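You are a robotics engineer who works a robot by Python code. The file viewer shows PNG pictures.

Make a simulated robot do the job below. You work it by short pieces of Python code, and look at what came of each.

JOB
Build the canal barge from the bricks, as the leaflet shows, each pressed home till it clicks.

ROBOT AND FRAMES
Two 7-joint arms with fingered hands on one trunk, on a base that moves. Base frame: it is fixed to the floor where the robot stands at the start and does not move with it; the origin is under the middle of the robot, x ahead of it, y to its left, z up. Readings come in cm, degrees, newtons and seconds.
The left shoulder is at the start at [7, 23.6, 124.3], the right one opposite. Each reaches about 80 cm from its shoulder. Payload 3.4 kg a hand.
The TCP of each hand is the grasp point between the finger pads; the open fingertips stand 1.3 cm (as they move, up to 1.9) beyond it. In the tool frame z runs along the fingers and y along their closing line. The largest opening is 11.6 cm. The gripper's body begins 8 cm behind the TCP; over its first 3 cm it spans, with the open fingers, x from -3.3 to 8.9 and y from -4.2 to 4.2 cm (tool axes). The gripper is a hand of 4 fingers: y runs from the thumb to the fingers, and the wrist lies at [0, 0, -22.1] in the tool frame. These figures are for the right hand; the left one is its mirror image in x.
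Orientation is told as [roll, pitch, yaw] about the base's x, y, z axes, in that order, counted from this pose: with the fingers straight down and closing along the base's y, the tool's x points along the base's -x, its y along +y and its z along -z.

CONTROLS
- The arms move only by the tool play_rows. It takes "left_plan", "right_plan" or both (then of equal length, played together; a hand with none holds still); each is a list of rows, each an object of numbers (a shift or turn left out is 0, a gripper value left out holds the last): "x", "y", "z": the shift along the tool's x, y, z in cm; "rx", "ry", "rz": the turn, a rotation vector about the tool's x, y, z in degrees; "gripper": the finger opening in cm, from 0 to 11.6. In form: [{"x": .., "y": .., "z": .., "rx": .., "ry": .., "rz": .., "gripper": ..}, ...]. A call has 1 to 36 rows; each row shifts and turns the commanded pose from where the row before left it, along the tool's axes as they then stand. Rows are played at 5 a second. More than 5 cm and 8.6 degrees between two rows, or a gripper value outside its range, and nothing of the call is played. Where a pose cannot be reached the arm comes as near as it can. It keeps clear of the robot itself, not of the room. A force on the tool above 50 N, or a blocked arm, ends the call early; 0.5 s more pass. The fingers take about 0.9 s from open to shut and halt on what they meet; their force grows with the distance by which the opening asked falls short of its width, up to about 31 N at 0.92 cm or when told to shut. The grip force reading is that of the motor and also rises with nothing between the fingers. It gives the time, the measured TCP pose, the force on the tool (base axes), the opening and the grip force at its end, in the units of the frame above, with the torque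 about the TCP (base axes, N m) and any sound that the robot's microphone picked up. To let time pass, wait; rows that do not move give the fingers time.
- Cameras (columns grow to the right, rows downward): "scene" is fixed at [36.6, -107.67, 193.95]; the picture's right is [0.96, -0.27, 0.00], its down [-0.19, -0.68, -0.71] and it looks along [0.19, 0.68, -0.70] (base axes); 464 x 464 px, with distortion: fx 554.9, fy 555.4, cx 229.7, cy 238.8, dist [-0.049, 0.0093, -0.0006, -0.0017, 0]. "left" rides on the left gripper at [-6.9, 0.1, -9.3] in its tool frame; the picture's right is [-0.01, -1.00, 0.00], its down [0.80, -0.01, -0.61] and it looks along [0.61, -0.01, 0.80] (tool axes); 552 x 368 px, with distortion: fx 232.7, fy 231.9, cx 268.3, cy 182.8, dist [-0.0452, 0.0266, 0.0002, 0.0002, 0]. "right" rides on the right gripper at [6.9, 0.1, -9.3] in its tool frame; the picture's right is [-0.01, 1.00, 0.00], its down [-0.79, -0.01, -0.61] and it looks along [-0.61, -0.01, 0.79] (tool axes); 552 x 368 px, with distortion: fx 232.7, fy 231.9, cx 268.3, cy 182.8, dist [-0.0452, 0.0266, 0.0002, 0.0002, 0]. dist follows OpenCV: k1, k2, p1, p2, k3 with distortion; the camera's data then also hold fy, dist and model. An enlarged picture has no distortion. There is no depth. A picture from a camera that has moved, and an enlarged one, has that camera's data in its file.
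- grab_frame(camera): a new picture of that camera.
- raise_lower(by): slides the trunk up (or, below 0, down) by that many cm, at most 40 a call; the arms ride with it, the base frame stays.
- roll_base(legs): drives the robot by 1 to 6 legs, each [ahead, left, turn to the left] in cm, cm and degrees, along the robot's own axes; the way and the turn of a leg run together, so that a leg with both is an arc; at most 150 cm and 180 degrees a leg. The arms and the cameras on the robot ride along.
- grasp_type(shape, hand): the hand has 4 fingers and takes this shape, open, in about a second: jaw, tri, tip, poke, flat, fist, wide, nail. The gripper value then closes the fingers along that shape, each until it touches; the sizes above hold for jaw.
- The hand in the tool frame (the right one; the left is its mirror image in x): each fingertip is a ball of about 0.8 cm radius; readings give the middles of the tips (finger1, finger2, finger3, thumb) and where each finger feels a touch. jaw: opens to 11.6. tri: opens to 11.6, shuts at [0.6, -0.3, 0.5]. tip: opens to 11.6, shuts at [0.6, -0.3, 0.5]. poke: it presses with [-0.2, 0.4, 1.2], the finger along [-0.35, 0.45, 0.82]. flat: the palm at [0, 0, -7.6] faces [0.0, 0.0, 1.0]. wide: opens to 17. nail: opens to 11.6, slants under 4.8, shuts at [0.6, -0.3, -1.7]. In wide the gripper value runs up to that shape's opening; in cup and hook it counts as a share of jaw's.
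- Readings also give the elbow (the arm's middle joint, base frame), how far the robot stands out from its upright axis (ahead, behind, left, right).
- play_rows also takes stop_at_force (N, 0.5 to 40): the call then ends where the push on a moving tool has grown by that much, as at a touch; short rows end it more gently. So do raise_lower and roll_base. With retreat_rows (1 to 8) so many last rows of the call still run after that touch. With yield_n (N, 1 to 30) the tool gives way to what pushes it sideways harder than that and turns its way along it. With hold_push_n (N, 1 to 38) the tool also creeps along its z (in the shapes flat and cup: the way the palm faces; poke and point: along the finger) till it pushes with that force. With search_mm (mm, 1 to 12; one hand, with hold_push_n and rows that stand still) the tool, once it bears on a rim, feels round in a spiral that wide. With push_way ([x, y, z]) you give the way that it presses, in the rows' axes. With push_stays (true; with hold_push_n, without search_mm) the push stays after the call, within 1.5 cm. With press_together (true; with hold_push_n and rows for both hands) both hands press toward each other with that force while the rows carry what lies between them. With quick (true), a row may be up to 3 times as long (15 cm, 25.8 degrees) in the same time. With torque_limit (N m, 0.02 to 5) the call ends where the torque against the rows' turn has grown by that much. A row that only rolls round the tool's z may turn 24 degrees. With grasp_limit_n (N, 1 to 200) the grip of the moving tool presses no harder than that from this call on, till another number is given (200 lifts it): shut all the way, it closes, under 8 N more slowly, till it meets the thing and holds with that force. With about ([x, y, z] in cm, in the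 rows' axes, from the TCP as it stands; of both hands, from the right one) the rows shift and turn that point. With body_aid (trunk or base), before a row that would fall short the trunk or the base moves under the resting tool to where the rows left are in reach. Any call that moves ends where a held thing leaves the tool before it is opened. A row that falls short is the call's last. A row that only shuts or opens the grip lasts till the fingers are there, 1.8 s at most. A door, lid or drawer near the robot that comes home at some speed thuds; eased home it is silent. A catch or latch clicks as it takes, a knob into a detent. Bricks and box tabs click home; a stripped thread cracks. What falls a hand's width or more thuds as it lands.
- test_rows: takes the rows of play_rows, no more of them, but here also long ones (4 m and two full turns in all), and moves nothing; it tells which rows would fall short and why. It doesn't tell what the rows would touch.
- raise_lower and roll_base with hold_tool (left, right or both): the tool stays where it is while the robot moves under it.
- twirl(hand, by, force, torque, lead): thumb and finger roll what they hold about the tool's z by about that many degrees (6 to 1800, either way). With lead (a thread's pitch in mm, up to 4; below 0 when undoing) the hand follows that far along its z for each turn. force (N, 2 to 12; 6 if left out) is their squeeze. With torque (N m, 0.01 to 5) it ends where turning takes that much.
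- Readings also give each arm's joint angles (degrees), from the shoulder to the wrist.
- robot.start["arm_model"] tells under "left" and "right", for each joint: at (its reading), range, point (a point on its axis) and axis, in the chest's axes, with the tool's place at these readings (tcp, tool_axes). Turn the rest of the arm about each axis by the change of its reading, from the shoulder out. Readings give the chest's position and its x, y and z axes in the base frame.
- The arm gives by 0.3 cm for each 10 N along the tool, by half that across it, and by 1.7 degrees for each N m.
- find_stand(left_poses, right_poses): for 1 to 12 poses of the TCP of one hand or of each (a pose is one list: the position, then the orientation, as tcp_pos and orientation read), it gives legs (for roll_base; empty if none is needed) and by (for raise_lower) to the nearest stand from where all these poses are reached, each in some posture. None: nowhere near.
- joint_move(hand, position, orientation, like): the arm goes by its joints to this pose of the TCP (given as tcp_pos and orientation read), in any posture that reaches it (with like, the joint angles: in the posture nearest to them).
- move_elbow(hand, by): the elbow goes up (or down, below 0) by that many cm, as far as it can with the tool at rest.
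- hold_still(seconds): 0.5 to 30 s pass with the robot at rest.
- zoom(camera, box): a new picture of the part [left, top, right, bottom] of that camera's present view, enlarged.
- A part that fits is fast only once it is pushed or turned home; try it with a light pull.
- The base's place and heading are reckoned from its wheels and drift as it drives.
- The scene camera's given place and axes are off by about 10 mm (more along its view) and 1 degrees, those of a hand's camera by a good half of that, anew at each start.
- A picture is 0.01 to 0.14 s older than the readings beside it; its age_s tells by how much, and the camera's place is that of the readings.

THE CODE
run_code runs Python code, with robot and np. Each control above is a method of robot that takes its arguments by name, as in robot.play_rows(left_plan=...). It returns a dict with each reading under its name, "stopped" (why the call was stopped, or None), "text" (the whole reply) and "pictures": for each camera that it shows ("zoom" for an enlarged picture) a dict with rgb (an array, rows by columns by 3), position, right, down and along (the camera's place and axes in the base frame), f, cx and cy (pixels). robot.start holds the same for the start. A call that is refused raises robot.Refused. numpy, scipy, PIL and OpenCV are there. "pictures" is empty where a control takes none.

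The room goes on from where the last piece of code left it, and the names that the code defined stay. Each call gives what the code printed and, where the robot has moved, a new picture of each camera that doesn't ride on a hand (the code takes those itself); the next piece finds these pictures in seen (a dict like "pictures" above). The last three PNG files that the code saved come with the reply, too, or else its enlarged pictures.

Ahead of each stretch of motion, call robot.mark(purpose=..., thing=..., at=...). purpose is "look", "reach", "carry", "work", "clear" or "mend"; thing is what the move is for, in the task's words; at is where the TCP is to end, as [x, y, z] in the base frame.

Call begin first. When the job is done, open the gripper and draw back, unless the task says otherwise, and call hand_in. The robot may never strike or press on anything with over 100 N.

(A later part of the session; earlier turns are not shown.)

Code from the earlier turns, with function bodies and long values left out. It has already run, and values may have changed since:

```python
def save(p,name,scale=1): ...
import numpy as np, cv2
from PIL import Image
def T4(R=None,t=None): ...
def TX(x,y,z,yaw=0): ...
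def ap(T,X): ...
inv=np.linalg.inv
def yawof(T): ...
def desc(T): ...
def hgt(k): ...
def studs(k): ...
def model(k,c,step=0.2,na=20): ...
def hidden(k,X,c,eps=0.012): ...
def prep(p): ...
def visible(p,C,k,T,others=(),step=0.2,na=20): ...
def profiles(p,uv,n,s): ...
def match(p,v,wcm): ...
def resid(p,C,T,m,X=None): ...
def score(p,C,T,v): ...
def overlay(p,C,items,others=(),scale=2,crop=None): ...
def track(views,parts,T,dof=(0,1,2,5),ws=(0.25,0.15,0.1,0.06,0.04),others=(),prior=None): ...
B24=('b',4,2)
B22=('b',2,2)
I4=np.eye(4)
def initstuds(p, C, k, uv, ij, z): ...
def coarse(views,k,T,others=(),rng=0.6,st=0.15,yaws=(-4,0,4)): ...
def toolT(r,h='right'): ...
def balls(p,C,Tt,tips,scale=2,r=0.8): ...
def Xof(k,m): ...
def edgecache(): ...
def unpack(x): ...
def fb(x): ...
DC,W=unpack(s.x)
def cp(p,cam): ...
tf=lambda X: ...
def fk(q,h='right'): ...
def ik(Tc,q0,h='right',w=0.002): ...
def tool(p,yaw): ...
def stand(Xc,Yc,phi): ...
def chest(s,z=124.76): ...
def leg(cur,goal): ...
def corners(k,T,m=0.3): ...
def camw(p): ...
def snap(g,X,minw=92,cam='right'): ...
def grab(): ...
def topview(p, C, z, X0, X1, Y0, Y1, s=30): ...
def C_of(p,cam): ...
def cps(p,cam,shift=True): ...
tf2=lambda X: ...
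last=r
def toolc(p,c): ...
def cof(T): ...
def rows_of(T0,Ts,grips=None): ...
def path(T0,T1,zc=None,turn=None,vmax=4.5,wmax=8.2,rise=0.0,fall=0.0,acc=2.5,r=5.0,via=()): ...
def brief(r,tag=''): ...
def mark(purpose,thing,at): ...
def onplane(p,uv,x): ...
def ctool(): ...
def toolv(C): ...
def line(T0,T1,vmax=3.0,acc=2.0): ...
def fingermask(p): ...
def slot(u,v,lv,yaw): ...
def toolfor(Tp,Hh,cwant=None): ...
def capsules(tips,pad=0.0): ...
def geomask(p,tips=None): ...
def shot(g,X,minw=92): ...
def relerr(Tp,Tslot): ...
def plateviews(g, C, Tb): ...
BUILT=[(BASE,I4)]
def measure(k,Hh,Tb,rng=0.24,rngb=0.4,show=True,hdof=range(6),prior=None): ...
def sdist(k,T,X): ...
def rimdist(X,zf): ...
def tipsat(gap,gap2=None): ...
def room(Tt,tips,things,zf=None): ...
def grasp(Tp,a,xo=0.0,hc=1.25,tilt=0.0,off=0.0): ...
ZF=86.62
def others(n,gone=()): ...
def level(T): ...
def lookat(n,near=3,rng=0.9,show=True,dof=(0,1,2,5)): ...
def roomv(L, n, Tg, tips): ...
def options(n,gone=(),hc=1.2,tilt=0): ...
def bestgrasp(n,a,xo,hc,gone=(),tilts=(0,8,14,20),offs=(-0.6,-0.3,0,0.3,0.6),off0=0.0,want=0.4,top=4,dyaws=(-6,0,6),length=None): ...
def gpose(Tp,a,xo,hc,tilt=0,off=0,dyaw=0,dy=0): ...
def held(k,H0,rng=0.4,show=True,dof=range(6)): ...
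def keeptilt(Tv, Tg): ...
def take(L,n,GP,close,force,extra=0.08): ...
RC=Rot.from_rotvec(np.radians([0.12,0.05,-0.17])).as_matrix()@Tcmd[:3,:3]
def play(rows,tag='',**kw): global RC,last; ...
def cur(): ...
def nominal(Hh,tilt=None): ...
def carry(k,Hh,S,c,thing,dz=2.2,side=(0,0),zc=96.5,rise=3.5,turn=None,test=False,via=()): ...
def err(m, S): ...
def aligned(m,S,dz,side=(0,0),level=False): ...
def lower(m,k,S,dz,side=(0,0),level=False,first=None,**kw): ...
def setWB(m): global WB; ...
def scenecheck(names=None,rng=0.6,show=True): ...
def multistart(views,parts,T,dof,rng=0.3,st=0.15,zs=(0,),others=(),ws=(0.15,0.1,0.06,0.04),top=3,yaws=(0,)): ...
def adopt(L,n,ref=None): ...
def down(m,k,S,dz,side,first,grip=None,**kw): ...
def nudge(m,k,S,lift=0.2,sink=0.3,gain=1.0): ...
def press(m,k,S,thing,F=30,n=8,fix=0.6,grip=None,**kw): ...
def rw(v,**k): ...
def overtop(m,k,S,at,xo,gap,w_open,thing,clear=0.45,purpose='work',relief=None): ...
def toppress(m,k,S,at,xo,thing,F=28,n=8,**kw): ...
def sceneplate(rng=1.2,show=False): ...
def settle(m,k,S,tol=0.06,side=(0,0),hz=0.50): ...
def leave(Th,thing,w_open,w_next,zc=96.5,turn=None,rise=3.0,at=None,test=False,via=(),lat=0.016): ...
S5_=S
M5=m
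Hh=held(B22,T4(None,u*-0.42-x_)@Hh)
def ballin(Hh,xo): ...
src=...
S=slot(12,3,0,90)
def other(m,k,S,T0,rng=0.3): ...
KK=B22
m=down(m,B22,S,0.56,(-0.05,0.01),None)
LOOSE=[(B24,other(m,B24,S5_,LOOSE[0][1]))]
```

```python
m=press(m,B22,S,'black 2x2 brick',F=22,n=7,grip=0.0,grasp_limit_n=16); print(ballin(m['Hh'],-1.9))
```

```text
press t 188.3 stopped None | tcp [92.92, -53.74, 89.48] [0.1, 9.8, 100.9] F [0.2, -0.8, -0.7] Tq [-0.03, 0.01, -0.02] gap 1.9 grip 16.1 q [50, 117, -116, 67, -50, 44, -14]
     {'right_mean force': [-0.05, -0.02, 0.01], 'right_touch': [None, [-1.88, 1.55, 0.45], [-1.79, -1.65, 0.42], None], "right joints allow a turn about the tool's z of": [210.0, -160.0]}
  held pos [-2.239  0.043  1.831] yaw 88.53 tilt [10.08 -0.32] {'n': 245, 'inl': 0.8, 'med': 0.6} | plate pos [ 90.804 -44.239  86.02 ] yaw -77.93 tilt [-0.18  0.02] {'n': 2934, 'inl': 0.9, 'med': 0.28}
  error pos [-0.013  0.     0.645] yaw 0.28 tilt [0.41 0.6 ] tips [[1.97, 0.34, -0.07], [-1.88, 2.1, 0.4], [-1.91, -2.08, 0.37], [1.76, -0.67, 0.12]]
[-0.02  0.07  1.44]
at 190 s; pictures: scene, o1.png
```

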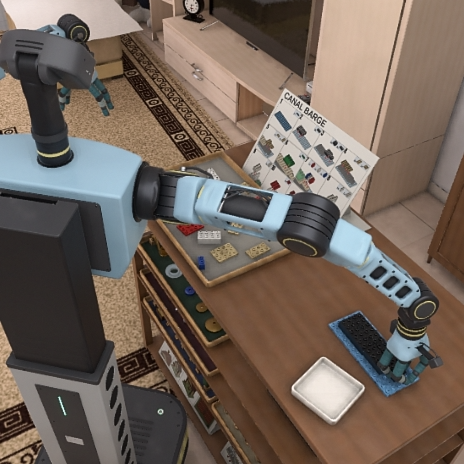

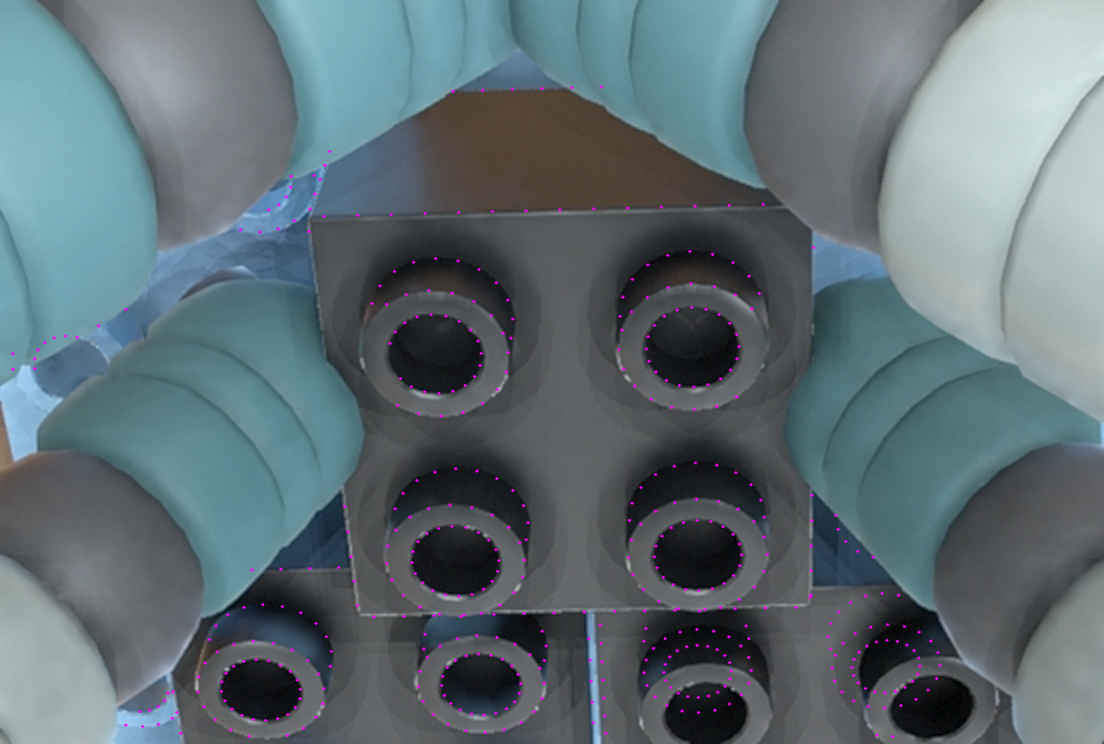

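```python
m=press(m,B22,S,'black 2x2 brick',F=22,n=7); print(ballin(m['Hh'],-1.9))
```

```text
press t 191.6 stopped None | tcp [92.84, -53.82, 88.61] [-0.2, 9.5, 100.8] F [1.1, -0.2, 20.9] Tq [0.36, 0.03, -0.01] gap 1.96 grip 16.0 q [53, 115, -119, 64, -48, 44, -16]
     {'right_mean force': [0.29, -0.13, 14.81], 'right_touch': [None, [-1.93, 1.63, 0.46], [-1.83, -1.62, 0.44], None], "right joints allow a turn about the tool's z of": [210.0, -160.0], 'heard': 'click'}
  held pos [-2.202  0.071  1.588] yaw 88.92 tilt [9.43 0.1 ] {'n': 239, 'inl': 0.8, 'med': 0.55} | plate pos [ 90.805 -44.007  85.941] yaw -78.09 tilt [-0.06 -0.01] {'n': 2794, 'inl': 0.83, 'med': 0.3}
  error pos [ 0.017 -0.001  0.052] yaw 0.01 tilt [ 0.1  -0.06] tips [[1.97, 0.34, -0.07], [-1.88, 2.1, 0.4], [-1.84, -2.0, 0.31], [1.76, -0.67, 0.12]]
[-0.02  0.12  1.23]
at 193 s; pictures: scene, o1.png
```

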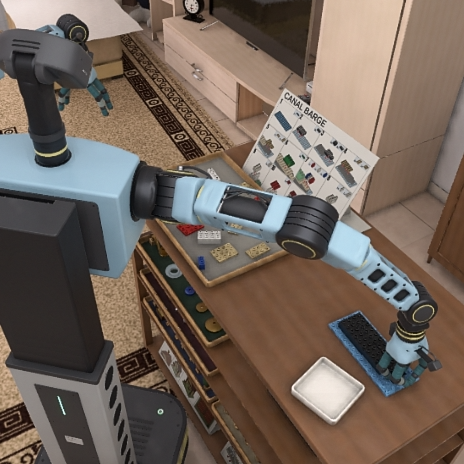

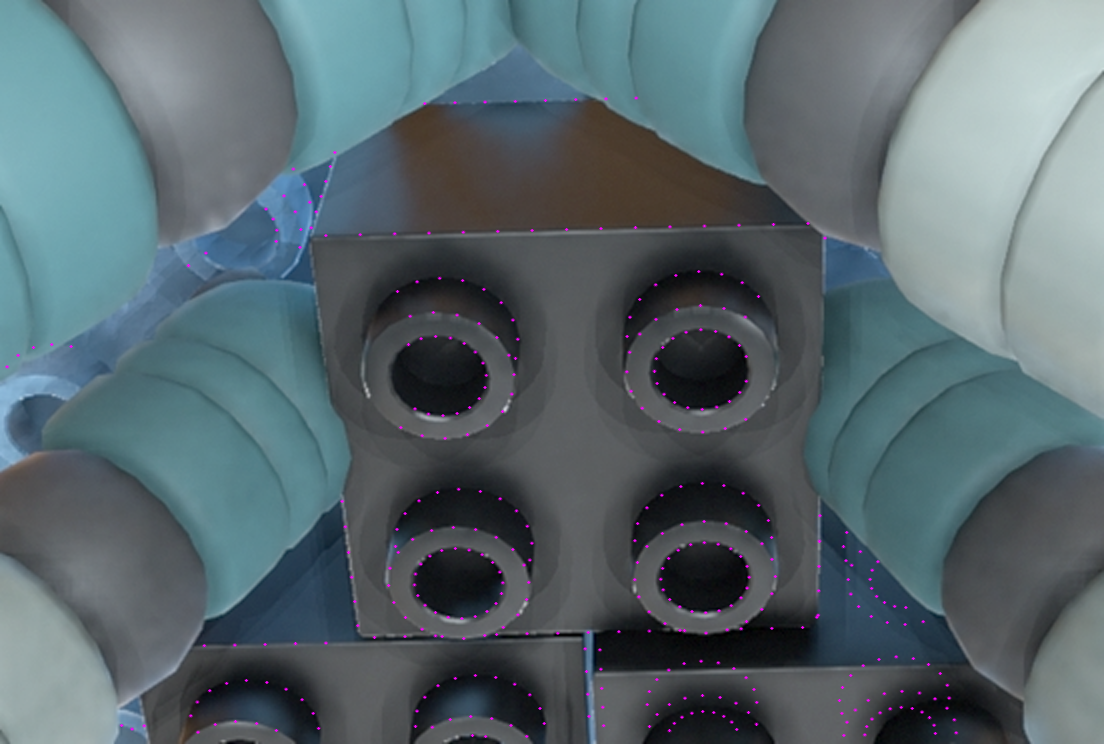

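```python
BUILT.append((B22,S)); setWB(m)
def totop(m,k,Sp,zp,thing,w_open,gap,a=0,xo=0.0,at=(0,0),clear=0.5,purpose='work',tilt=0):
    "let go, rise, turn upright and hover with the tips over the piece at Sp (zp above its place)"
    F=np.array(last['right_contact_force']); Tv=T4(RC,m['Tv'][:3,3]); rows=[]
    if F[2]>2: rows.append(rw(RC.T@(F*[.016,.016,0.038])))
    if w_open: rows.append({'gripper':w_open})
    Tb=TX(*m['Tb'][:3,3],yawof(m['Tb'])); Tp=Tb@T4(None,Sp[:3,3])@TX(at[0],at[1],zp)
    Th=grasp(Tp,a,xo,hgt(k)+0.41+0.95+clear,tilt)@TX(0,-0.07,0)
    up=np.r_[Tv[:2,3],Th[2,3]+0.2]; Ts=path(Tv,Th,via=[up],vmax=1.6,acc=1.5,wmax=4)
    zs=np.array([T[2,3] for T in Ts]); i0=min(int(np.argmax(zs>Th[2,3]-0.35)),len(Ts)-1)
    gr=[None]*len(Ts); gr[min(i0+1,len(Ts)-1)]=gap
    rows+=rows_of(Tv,Ts,gr); mark(purpose,thing,Th[:3,3]-[0,0,clear+0.4]); r=play(rows,'over top')
    H0=inv(Th)@m['Tb']@TX(0,0,zp)@Sp
    m=measure(k,H0,m['Tb'],rng=0.48); print('  error',desc(err(m,Sp)),'gap',r['right_finger_gap'])
    print('  tips over',ap(inv(m['Tb']@T4(None,Sp[:3,3]))@m['Tv'],[[t[0],t[1]+0.07,t[2]] for t in r['right_fingertips']]).round(2).tolist()); return m
LOOSE=[]; S=S5_
m=totop(m,B24,S,0.385,'black 2x4 brick',3.9,0.3)
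```

```text
over top t 196.4 stopped None | tcp [90.11, -47.56, 91.0] [0.0, 0.0, 101.5] F [0.0, 0.1, 0.2] Tq [0.04, 0.01, 0.01] gap 0.49 grip 0.2 q [48, 125, -109, 81, -48, 46, -14]
     {"right joints allow a turn about the tool's z of": [240.0, -160.0]}
  held pos [0.033 0.197 3.968] yaw -0.48 tilt [0.11 1.09] {'n': 273, 'inl': 0.85, 'med': 0.36} | plate pos [ 90.812 -44.109  86.009] yaw -77.94 tilt [-0.12 -0.04] {'n': 2455, 'inl': 0.89, 'med': 0.35}
  error pos [0.026 0.031 0.409] yaw -0.07 tilt [ 0.18 -0.93] gap 0.49
  tips over [[1.94, -0.42, 4.07], [-1.93, -0.43, 4.1], [-1.94, 0.75, 4.05], [1.77, 0.92, 4.0]]
at 196 s; pictures: scene, o1.png
```

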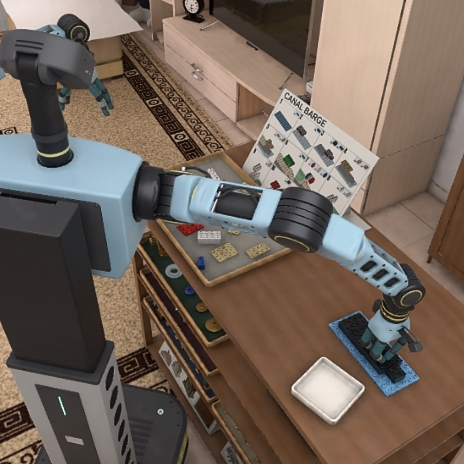

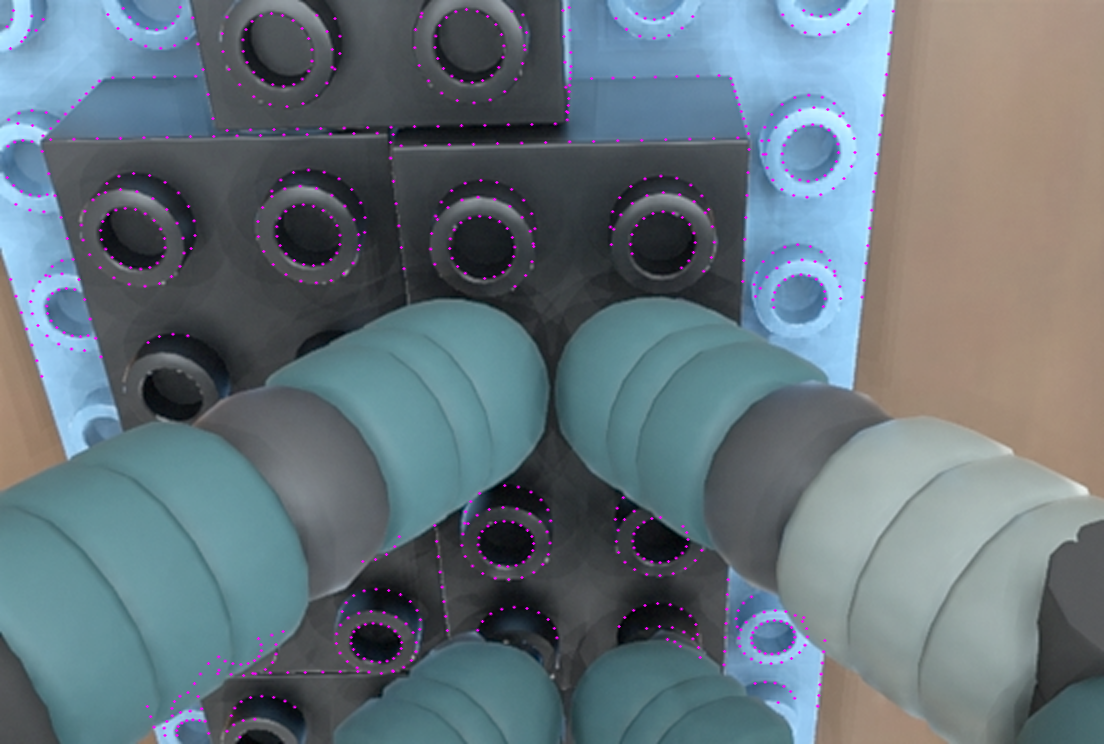

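```python
m=toppress(m,B24,S,(0,0),0.0,'black 2x4 brick',F=36,n=8)
```

```text
top press t 198.6 stopped None | tcp [90.23, -47.66, 90.24] [-0.5, 0.1, 101.5] F [0.3, 3.4, 37.3] Tq [0.1, -0.04, -0.01] gap 0.26 grip 0.1 q [50, 123, -112, 78, -46, 45, -16]
     {'right_mean force': [1.23, 1.63, 27.05], 'right_touch': [[2.19, 0.95, 1.43], [-2.1, 0.94, 1.32], [-2.2, -1.0, 1.45], [2.3, -1.07, 1.44]], "right joints allow a turn about the tool's z of": [230.0, -160.0], 'heard': 'click'}
  held pos [-0.027  0.19   3.634] yaw -0.56 tilt [ 0.46 -0.17] {'n': 248, 'inl': 0.84, 'med': 0.37} | plate pos [ 90.873 -44.121  86.065] yaw -77.85 tilt [-0.03 -0.  ] {'n': 2680, 'inl': 0.87, 'med': 0.35}
  error pos [0.008 0.009 0.021] yaw -0.00 tilt [ 0.37 -0.26] tips [[1.89, 0.82, 0.44], [-1.86, 0.93, 0.37], [-1.88, -0.91, 0.58], [1.8, -0.88, 0.58]]
at 199 s; pictures: scene, o1.png
```

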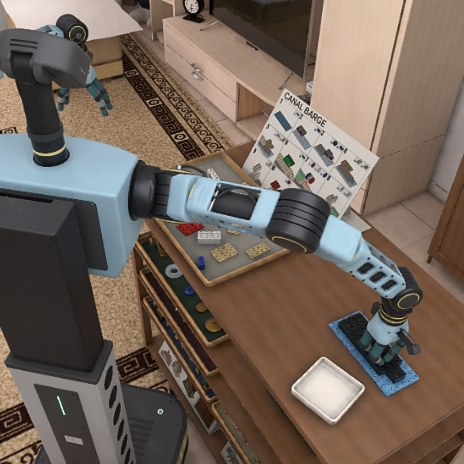

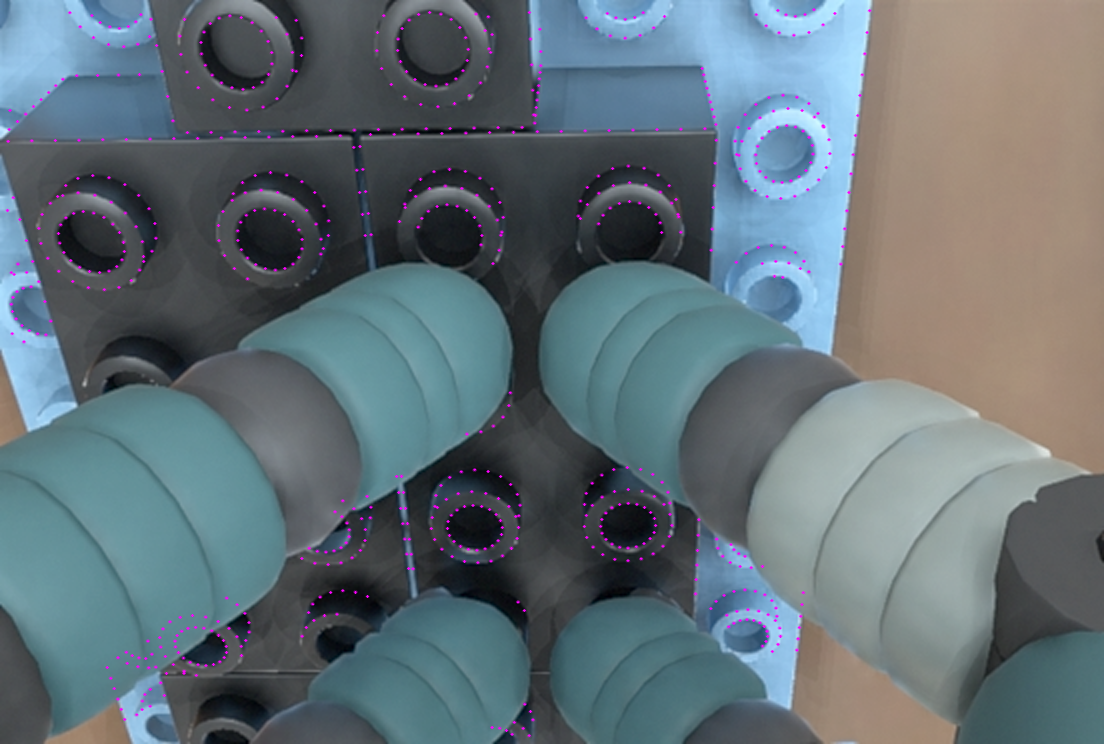

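```python
BUILT.append((B24,S)); setWB(m)
GP=dict(a=-90,xo=0,hc=0.9,dy=-0.07); Tg=gpose(W['T34'],**GP); print(cof(Tg),room(Tg,tipsat(7.2),others('T34'),ZF))
leave(T4(None,[0,0,3.0])@Tg,'tan 3x4 plate',None,7.2,at=Tg[:3,3],zc=95)
L=lookat('T34',rng=0.9); save(L['g'],'h.png',1.5)
```

```text
-87.74534825775424 [(0.34, 'Tc'), (1.05, 'bl')]
to tan 3x4 plate t 203.1 stopped None | tcp [65.69, -4.11, 91.01] [0.3, 0.0, 107.5] F [0.2, -0.4, -1.0] Tq [-0.02, -0.04, 0.01] gap 7.2 grip 0.1 q [-42, 120, 9, 134, -100, 49, 107]
     {"right joints allow a turn about the tool's z of": [70.0, -280.0]}
   T34 in tool pos [-0.005  0.117  4.357] yaw -90.29 tilt [-0.04  0.31] moved [ 0.07  0.38 -0.02] 0.14 {'n': 756, 'inl': 0.92, 'med': 0.33}
at 203 s; pictures: scene, o1.png, h.png
```

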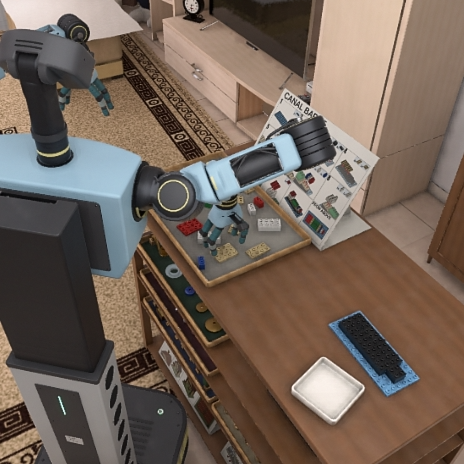

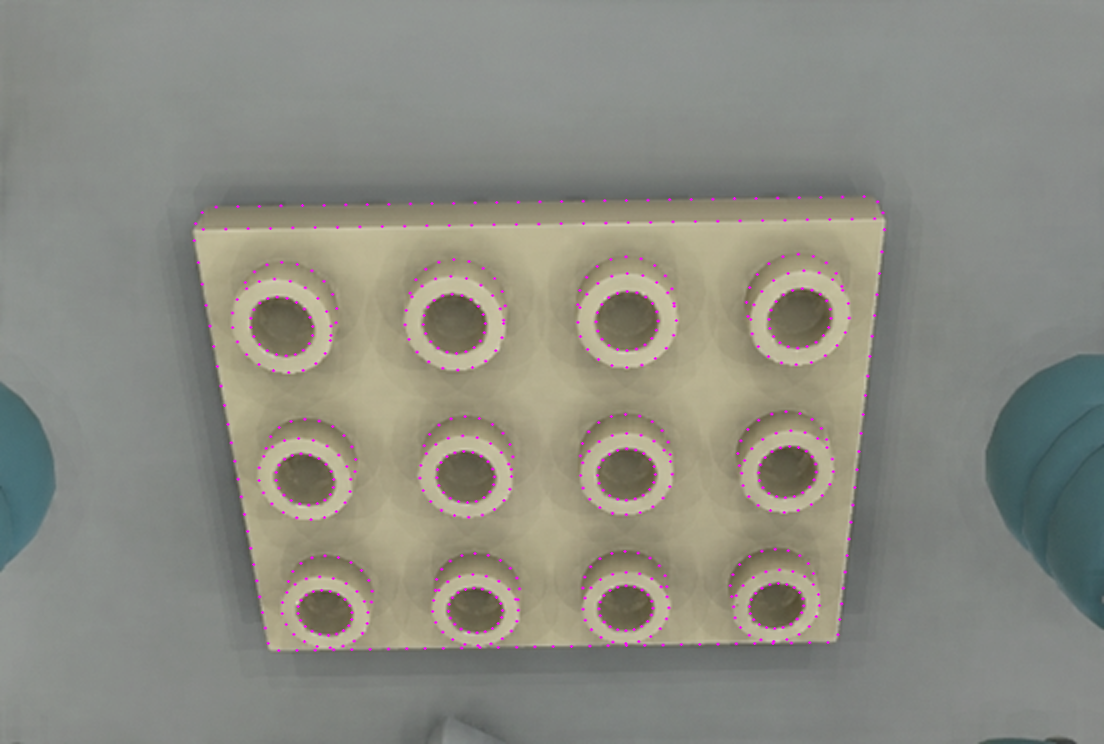

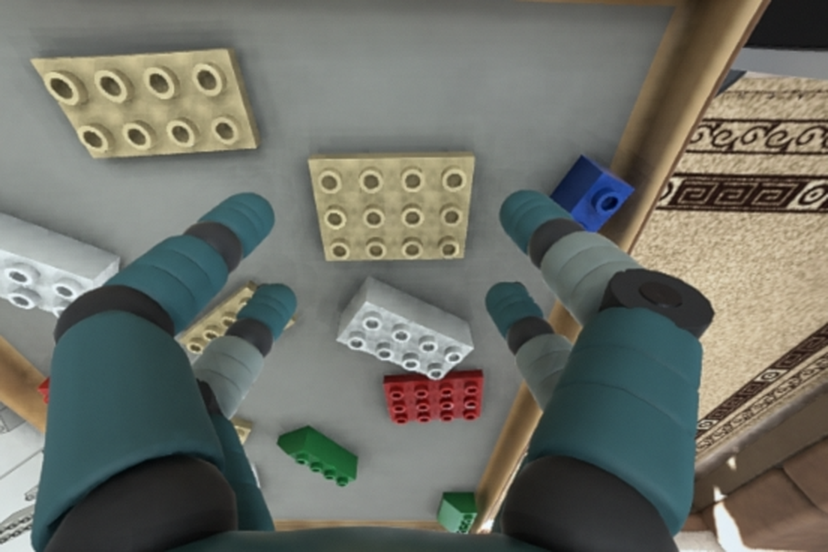

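```python
import inspect
import dis
def mini(fn):
    # tiny stack decompiler
    out=[];st=[]
    for i in dis.get_instructions(fn):
        o=i.opname
        if o in('RESUME','PUSH_NULL','PRECALL','CACHE','NOP','MAKE_CELL','COPY_FREE_VARS','EXTENDED_ARG'): continue
        out.append((i.argrepr if i.argrepr else o) if o.startswith('LOAD') else o.replace('BINARY_','').replace('STORE_FAST','=>')+(':'+i.argrepr if i.argrepr else (str(i.arg) if i.arg is not None else '')))
    return ' '.join(out).replace('NULL + ','').replace('NULL|self + ','.')
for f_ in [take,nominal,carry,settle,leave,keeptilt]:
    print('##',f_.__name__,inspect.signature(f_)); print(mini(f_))
```

```text
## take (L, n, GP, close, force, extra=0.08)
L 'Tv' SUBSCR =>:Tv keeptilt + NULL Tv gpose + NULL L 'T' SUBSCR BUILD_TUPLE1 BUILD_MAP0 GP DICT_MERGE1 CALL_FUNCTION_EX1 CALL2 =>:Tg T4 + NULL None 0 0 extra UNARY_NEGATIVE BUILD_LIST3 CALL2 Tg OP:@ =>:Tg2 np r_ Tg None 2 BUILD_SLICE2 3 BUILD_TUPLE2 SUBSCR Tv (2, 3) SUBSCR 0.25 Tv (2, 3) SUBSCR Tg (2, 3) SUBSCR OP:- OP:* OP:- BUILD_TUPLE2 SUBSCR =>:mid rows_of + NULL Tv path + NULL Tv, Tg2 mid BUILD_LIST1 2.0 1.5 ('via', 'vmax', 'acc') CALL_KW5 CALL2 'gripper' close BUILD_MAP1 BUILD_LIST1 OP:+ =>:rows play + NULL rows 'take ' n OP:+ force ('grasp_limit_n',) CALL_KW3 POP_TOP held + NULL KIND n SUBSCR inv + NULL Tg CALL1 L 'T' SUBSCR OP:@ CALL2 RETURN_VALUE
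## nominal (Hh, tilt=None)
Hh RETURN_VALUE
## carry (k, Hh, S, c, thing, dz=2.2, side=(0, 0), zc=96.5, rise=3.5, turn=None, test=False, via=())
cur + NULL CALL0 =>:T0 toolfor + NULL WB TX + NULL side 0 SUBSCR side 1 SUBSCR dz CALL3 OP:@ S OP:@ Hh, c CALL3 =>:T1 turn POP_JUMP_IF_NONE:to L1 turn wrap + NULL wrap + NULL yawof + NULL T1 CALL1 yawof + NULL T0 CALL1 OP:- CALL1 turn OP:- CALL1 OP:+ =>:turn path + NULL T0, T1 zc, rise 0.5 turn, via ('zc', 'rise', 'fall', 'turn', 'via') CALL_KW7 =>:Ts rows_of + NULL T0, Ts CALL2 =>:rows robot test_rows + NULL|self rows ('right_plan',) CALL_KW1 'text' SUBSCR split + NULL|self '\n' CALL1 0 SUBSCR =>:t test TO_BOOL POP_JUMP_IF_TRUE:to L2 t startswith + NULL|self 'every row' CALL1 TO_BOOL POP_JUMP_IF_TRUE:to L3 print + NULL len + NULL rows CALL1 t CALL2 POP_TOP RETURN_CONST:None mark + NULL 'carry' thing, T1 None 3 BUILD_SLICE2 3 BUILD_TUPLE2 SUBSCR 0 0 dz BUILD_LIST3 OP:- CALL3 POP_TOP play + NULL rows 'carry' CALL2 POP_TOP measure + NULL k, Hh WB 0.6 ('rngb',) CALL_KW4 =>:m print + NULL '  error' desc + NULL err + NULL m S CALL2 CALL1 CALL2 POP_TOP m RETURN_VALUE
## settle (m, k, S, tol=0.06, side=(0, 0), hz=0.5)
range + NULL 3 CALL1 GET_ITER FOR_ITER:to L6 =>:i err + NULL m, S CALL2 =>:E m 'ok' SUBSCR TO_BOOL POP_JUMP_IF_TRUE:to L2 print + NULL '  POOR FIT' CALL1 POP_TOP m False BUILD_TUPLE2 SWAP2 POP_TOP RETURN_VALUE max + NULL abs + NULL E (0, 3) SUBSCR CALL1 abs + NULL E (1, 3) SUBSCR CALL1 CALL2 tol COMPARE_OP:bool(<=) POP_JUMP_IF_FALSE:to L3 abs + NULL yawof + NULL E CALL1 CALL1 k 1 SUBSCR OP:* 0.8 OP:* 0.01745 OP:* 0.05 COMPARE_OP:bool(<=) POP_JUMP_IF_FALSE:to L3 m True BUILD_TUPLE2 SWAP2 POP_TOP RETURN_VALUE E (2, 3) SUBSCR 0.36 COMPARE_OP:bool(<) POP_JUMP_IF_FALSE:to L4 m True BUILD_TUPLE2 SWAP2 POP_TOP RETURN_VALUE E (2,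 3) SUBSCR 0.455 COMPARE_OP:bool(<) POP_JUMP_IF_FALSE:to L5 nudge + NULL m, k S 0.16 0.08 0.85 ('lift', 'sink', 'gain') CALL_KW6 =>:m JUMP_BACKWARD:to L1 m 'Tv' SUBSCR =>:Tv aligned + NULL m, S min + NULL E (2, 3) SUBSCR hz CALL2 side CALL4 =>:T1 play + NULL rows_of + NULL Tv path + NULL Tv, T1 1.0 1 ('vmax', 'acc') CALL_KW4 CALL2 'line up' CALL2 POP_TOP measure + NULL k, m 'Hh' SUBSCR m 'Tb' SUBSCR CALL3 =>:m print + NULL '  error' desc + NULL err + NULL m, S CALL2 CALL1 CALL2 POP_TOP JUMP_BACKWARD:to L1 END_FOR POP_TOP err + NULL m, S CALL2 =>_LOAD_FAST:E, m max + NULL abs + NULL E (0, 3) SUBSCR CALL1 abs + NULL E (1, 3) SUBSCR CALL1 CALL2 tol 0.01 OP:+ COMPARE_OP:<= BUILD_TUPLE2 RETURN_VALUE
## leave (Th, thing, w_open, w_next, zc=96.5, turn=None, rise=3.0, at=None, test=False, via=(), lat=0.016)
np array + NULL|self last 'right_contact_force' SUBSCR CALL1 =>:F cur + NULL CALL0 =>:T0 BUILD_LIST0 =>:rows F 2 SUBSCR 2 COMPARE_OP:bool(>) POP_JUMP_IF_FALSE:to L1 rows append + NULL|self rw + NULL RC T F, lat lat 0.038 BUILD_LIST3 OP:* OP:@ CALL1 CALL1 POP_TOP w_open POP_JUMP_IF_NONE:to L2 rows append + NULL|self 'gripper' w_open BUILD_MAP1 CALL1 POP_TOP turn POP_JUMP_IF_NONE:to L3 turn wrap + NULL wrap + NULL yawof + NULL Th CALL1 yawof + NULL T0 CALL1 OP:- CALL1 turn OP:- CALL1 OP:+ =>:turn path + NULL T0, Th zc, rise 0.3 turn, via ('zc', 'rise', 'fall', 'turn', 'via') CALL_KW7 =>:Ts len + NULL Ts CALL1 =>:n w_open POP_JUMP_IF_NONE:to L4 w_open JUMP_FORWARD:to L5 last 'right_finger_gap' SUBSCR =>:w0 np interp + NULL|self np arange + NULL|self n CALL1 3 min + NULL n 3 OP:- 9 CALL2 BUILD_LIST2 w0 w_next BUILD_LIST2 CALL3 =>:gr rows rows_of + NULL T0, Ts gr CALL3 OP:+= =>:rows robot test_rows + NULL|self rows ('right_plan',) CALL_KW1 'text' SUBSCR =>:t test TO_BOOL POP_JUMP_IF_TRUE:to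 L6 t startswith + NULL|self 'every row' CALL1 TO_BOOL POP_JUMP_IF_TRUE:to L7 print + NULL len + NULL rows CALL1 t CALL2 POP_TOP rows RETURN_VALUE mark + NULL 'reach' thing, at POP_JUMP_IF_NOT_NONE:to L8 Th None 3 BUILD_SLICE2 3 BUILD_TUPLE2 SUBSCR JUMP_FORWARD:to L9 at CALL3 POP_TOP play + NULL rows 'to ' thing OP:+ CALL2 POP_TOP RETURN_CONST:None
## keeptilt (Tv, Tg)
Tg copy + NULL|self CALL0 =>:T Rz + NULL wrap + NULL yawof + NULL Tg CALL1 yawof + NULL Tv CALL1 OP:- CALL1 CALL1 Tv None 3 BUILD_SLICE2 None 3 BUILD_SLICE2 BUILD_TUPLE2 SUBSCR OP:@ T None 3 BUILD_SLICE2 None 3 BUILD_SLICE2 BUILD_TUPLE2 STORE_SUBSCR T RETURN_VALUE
at 203 s; pictures: none, as the robot has not moved
```

```python
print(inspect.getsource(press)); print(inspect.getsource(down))
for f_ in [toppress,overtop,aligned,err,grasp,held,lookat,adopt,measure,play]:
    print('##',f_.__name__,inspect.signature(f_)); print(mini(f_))
L=lookat('T34')
```

```text
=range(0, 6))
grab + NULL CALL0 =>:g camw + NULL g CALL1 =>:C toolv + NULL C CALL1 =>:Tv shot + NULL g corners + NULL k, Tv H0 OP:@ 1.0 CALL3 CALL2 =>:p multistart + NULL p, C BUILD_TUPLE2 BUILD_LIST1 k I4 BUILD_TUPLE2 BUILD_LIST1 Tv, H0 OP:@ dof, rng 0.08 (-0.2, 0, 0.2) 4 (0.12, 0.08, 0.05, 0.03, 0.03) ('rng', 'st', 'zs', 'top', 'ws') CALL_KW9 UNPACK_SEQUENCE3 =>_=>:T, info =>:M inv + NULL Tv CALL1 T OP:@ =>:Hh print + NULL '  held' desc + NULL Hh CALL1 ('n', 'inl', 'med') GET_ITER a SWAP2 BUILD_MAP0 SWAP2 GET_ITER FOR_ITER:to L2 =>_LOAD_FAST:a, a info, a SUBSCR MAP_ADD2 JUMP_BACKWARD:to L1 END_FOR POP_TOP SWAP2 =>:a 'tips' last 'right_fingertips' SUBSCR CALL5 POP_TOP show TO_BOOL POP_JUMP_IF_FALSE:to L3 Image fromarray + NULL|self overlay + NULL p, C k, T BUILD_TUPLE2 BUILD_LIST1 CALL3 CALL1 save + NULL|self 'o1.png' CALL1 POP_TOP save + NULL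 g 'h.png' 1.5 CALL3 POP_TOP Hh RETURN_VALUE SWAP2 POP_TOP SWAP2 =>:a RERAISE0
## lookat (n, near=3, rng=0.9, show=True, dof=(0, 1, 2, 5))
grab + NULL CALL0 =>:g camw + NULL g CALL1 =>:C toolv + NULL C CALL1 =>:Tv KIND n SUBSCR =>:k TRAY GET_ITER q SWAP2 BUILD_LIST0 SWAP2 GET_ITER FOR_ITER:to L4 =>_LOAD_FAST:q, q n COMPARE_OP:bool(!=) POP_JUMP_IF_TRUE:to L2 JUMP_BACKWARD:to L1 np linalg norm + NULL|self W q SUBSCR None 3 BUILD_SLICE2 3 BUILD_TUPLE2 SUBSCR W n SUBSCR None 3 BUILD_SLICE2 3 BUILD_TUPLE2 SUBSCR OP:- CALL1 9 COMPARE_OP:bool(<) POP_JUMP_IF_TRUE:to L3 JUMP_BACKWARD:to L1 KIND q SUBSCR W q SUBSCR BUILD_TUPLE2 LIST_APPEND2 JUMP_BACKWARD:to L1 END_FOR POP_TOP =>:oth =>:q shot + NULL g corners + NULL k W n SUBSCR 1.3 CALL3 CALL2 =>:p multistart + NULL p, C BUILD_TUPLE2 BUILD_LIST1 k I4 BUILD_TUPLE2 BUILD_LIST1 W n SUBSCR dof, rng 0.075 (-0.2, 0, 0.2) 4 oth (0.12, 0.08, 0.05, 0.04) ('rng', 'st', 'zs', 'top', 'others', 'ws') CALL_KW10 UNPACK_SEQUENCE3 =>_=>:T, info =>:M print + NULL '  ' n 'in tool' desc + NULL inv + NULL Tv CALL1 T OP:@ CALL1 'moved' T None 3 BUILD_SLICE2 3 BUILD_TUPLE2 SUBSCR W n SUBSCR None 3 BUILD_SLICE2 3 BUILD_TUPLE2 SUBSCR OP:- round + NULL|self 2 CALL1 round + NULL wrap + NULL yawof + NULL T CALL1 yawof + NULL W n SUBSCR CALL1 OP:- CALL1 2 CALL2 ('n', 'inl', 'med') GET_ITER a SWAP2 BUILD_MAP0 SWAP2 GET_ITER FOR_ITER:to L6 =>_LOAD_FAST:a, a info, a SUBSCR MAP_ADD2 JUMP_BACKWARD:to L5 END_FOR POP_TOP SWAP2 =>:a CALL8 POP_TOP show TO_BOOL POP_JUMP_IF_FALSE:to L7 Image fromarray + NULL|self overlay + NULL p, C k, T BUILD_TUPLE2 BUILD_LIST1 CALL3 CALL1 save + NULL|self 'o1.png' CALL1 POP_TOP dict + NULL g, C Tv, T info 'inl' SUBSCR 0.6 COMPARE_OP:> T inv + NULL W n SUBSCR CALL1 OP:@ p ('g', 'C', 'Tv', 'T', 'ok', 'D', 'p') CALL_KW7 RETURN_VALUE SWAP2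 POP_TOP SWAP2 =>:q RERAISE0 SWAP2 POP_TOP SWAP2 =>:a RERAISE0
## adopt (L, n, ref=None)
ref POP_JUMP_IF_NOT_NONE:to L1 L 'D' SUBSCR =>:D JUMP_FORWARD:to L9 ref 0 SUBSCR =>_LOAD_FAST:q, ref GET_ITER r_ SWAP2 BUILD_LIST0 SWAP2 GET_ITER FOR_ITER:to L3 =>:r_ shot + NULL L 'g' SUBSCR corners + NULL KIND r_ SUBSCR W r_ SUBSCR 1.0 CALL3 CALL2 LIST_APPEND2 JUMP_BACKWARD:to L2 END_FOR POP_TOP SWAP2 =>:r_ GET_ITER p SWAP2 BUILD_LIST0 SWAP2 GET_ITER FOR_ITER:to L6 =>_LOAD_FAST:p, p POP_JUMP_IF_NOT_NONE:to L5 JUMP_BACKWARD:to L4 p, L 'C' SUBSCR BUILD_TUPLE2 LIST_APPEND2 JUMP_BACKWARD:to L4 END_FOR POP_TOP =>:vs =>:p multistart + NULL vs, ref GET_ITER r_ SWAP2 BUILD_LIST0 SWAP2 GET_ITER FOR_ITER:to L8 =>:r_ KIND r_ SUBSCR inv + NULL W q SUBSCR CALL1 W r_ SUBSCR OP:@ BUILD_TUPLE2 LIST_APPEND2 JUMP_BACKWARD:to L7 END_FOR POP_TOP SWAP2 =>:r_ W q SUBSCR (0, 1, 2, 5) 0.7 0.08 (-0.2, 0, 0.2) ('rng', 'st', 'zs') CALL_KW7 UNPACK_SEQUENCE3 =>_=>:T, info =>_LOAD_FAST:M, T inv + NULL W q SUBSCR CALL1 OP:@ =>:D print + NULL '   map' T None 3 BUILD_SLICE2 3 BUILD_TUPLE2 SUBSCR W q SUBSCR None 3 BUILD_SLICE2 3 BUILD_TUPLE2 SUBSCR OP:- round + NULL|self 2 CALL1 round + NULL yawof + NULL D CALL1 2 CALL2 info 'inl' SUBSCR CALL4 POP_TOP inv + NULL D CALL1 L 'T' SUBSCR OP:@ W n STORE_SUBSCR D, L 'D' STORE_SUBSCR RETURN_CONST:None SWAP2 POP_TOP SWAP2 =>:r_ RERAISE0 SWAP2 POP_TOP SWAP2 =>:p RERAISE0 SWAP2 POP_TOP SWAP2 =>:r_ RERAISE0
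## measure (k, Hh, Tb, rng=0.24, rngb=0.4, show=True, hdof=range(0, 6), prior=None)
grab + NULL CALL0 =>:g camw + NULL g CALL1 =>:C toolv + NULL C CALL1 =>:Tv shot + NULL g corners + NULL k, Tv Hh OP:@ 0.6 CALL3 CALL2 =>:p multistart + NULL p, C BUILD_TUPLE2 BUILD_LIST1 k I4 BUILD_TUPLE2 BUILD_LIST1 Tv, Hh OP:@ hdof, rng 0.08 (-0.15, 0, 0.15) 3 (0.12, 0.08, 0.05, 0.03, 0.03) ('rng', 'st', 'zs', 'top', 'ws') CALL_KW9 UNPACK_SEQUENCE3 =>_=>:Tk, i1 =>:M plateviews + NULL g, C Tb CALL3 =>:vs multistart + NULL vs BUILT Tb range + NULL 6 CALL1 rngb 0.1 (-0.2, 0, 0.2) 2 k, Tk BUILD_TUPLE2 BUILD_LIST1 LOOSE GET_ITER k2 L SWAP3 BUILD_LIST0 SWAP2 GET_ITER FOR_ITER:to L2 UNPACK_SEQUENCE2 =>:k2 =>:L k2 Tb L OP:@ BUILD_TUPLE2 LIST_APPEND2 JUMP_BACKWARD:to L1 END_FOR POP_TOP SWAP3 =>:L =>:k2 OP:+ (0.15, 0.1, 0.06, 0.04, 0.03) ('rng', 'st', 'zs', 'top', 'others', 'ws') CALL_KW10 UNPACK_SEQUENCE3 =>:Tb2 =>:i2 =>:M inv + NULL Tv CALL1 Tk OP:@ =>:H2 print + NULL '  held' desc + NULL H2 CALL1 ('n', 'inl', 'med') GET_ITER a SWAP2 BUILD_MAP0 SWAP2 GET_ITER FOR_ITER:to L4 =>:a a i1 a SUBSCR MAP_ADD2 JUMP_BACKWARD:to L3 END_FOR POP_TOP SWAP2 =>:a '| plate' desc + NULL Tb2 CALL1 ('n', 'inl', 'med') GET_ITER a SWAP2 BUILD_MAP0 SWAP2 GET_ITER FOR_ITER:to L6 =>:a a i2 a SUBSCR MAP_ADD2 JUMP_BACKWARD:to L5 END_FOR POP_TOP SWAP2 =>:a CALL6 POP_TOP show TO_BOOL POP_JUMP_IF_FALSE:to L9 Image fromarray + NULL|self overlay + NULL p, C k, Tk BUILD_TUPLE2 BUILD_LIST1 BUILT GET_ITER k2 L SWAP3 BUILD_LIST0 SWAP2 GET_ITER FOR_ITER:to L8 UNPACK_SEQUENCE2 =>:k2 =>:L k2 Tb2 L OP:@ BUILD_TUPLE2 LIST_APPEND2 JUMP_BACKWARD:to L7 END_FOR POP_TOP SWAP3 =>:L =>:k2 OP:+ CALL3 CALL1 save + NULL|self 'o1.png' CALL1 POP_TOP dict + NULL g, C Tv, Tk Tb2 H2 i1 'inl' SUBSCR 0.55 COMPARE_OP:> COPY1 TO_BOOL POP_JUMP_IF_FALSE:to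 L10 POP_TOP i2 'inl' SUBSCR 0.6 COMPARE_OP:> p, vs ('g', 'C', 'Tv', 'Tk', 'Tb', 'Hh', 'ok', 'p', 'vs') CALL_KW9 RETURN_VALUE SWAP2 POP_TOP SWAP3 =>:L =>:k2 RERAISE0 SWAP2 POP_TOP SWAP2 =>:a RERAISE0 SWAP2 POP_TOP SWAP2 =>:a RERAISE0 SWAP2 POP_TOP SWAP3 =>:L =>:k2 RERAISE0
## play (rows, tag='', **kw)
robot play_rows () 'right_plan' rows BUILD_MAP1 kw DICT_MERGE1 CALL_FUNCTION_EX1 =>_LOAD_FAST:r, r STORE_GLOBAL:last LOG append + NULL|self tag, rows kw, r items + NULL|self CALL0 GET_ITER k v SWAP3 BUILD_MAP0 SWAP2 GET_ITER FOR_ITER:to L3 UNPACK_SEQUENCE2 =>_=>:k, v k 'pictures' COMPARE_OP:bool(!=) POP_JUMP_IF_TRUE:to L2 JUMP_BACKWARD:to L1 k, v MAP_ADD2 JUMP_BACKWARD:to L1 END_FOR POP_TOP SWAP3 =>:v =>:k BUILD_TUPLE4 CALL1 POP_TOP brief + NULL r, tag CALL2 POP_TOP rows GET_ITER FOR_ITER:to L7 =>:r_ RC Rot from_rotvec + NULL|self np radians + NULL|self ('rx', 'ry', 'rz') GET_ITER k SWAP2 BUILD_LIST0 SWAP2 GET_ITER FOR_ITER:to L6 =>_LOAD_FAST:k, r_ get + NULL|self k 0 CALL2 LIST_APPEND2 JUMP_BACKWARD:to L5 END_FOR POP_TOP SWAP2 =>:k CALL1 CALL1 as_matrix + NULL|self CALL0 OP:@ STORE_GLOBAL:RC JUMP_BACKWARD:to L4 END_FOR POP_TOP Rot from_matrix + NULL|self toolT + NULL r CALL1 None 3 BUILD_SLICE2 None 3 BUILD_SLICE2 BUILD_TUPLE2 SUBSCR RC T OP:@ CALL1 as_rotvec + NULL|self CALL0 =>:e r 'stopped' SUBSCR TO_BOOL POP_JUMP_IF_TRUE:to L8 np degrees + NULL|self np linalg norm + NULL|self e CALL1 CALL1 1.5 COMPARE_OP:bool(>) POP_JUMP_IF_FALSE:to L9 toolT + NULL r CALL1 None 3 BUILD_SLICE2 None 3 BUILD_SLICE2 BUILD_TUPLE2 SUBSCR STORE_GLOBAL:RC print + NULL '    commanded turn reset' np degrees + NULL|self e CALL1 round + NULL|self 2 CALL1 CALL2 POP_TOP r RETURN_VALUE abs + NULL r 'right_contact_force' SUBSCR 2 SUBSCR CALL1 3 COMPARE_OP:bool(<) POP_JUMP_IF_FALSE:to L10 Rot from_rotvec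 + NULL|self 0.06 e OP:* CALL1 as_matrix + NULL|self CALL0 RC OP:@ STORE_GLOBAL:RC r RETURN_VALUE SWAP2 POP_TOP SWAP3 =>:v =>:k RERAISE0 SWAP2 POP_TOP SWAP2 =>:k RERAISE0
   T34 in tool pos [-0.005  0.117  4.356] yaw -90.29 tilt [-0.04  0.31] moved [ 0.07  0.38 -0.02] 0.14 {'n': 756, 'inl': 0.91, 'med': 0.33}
at 203 s; pictures: o1.png
```

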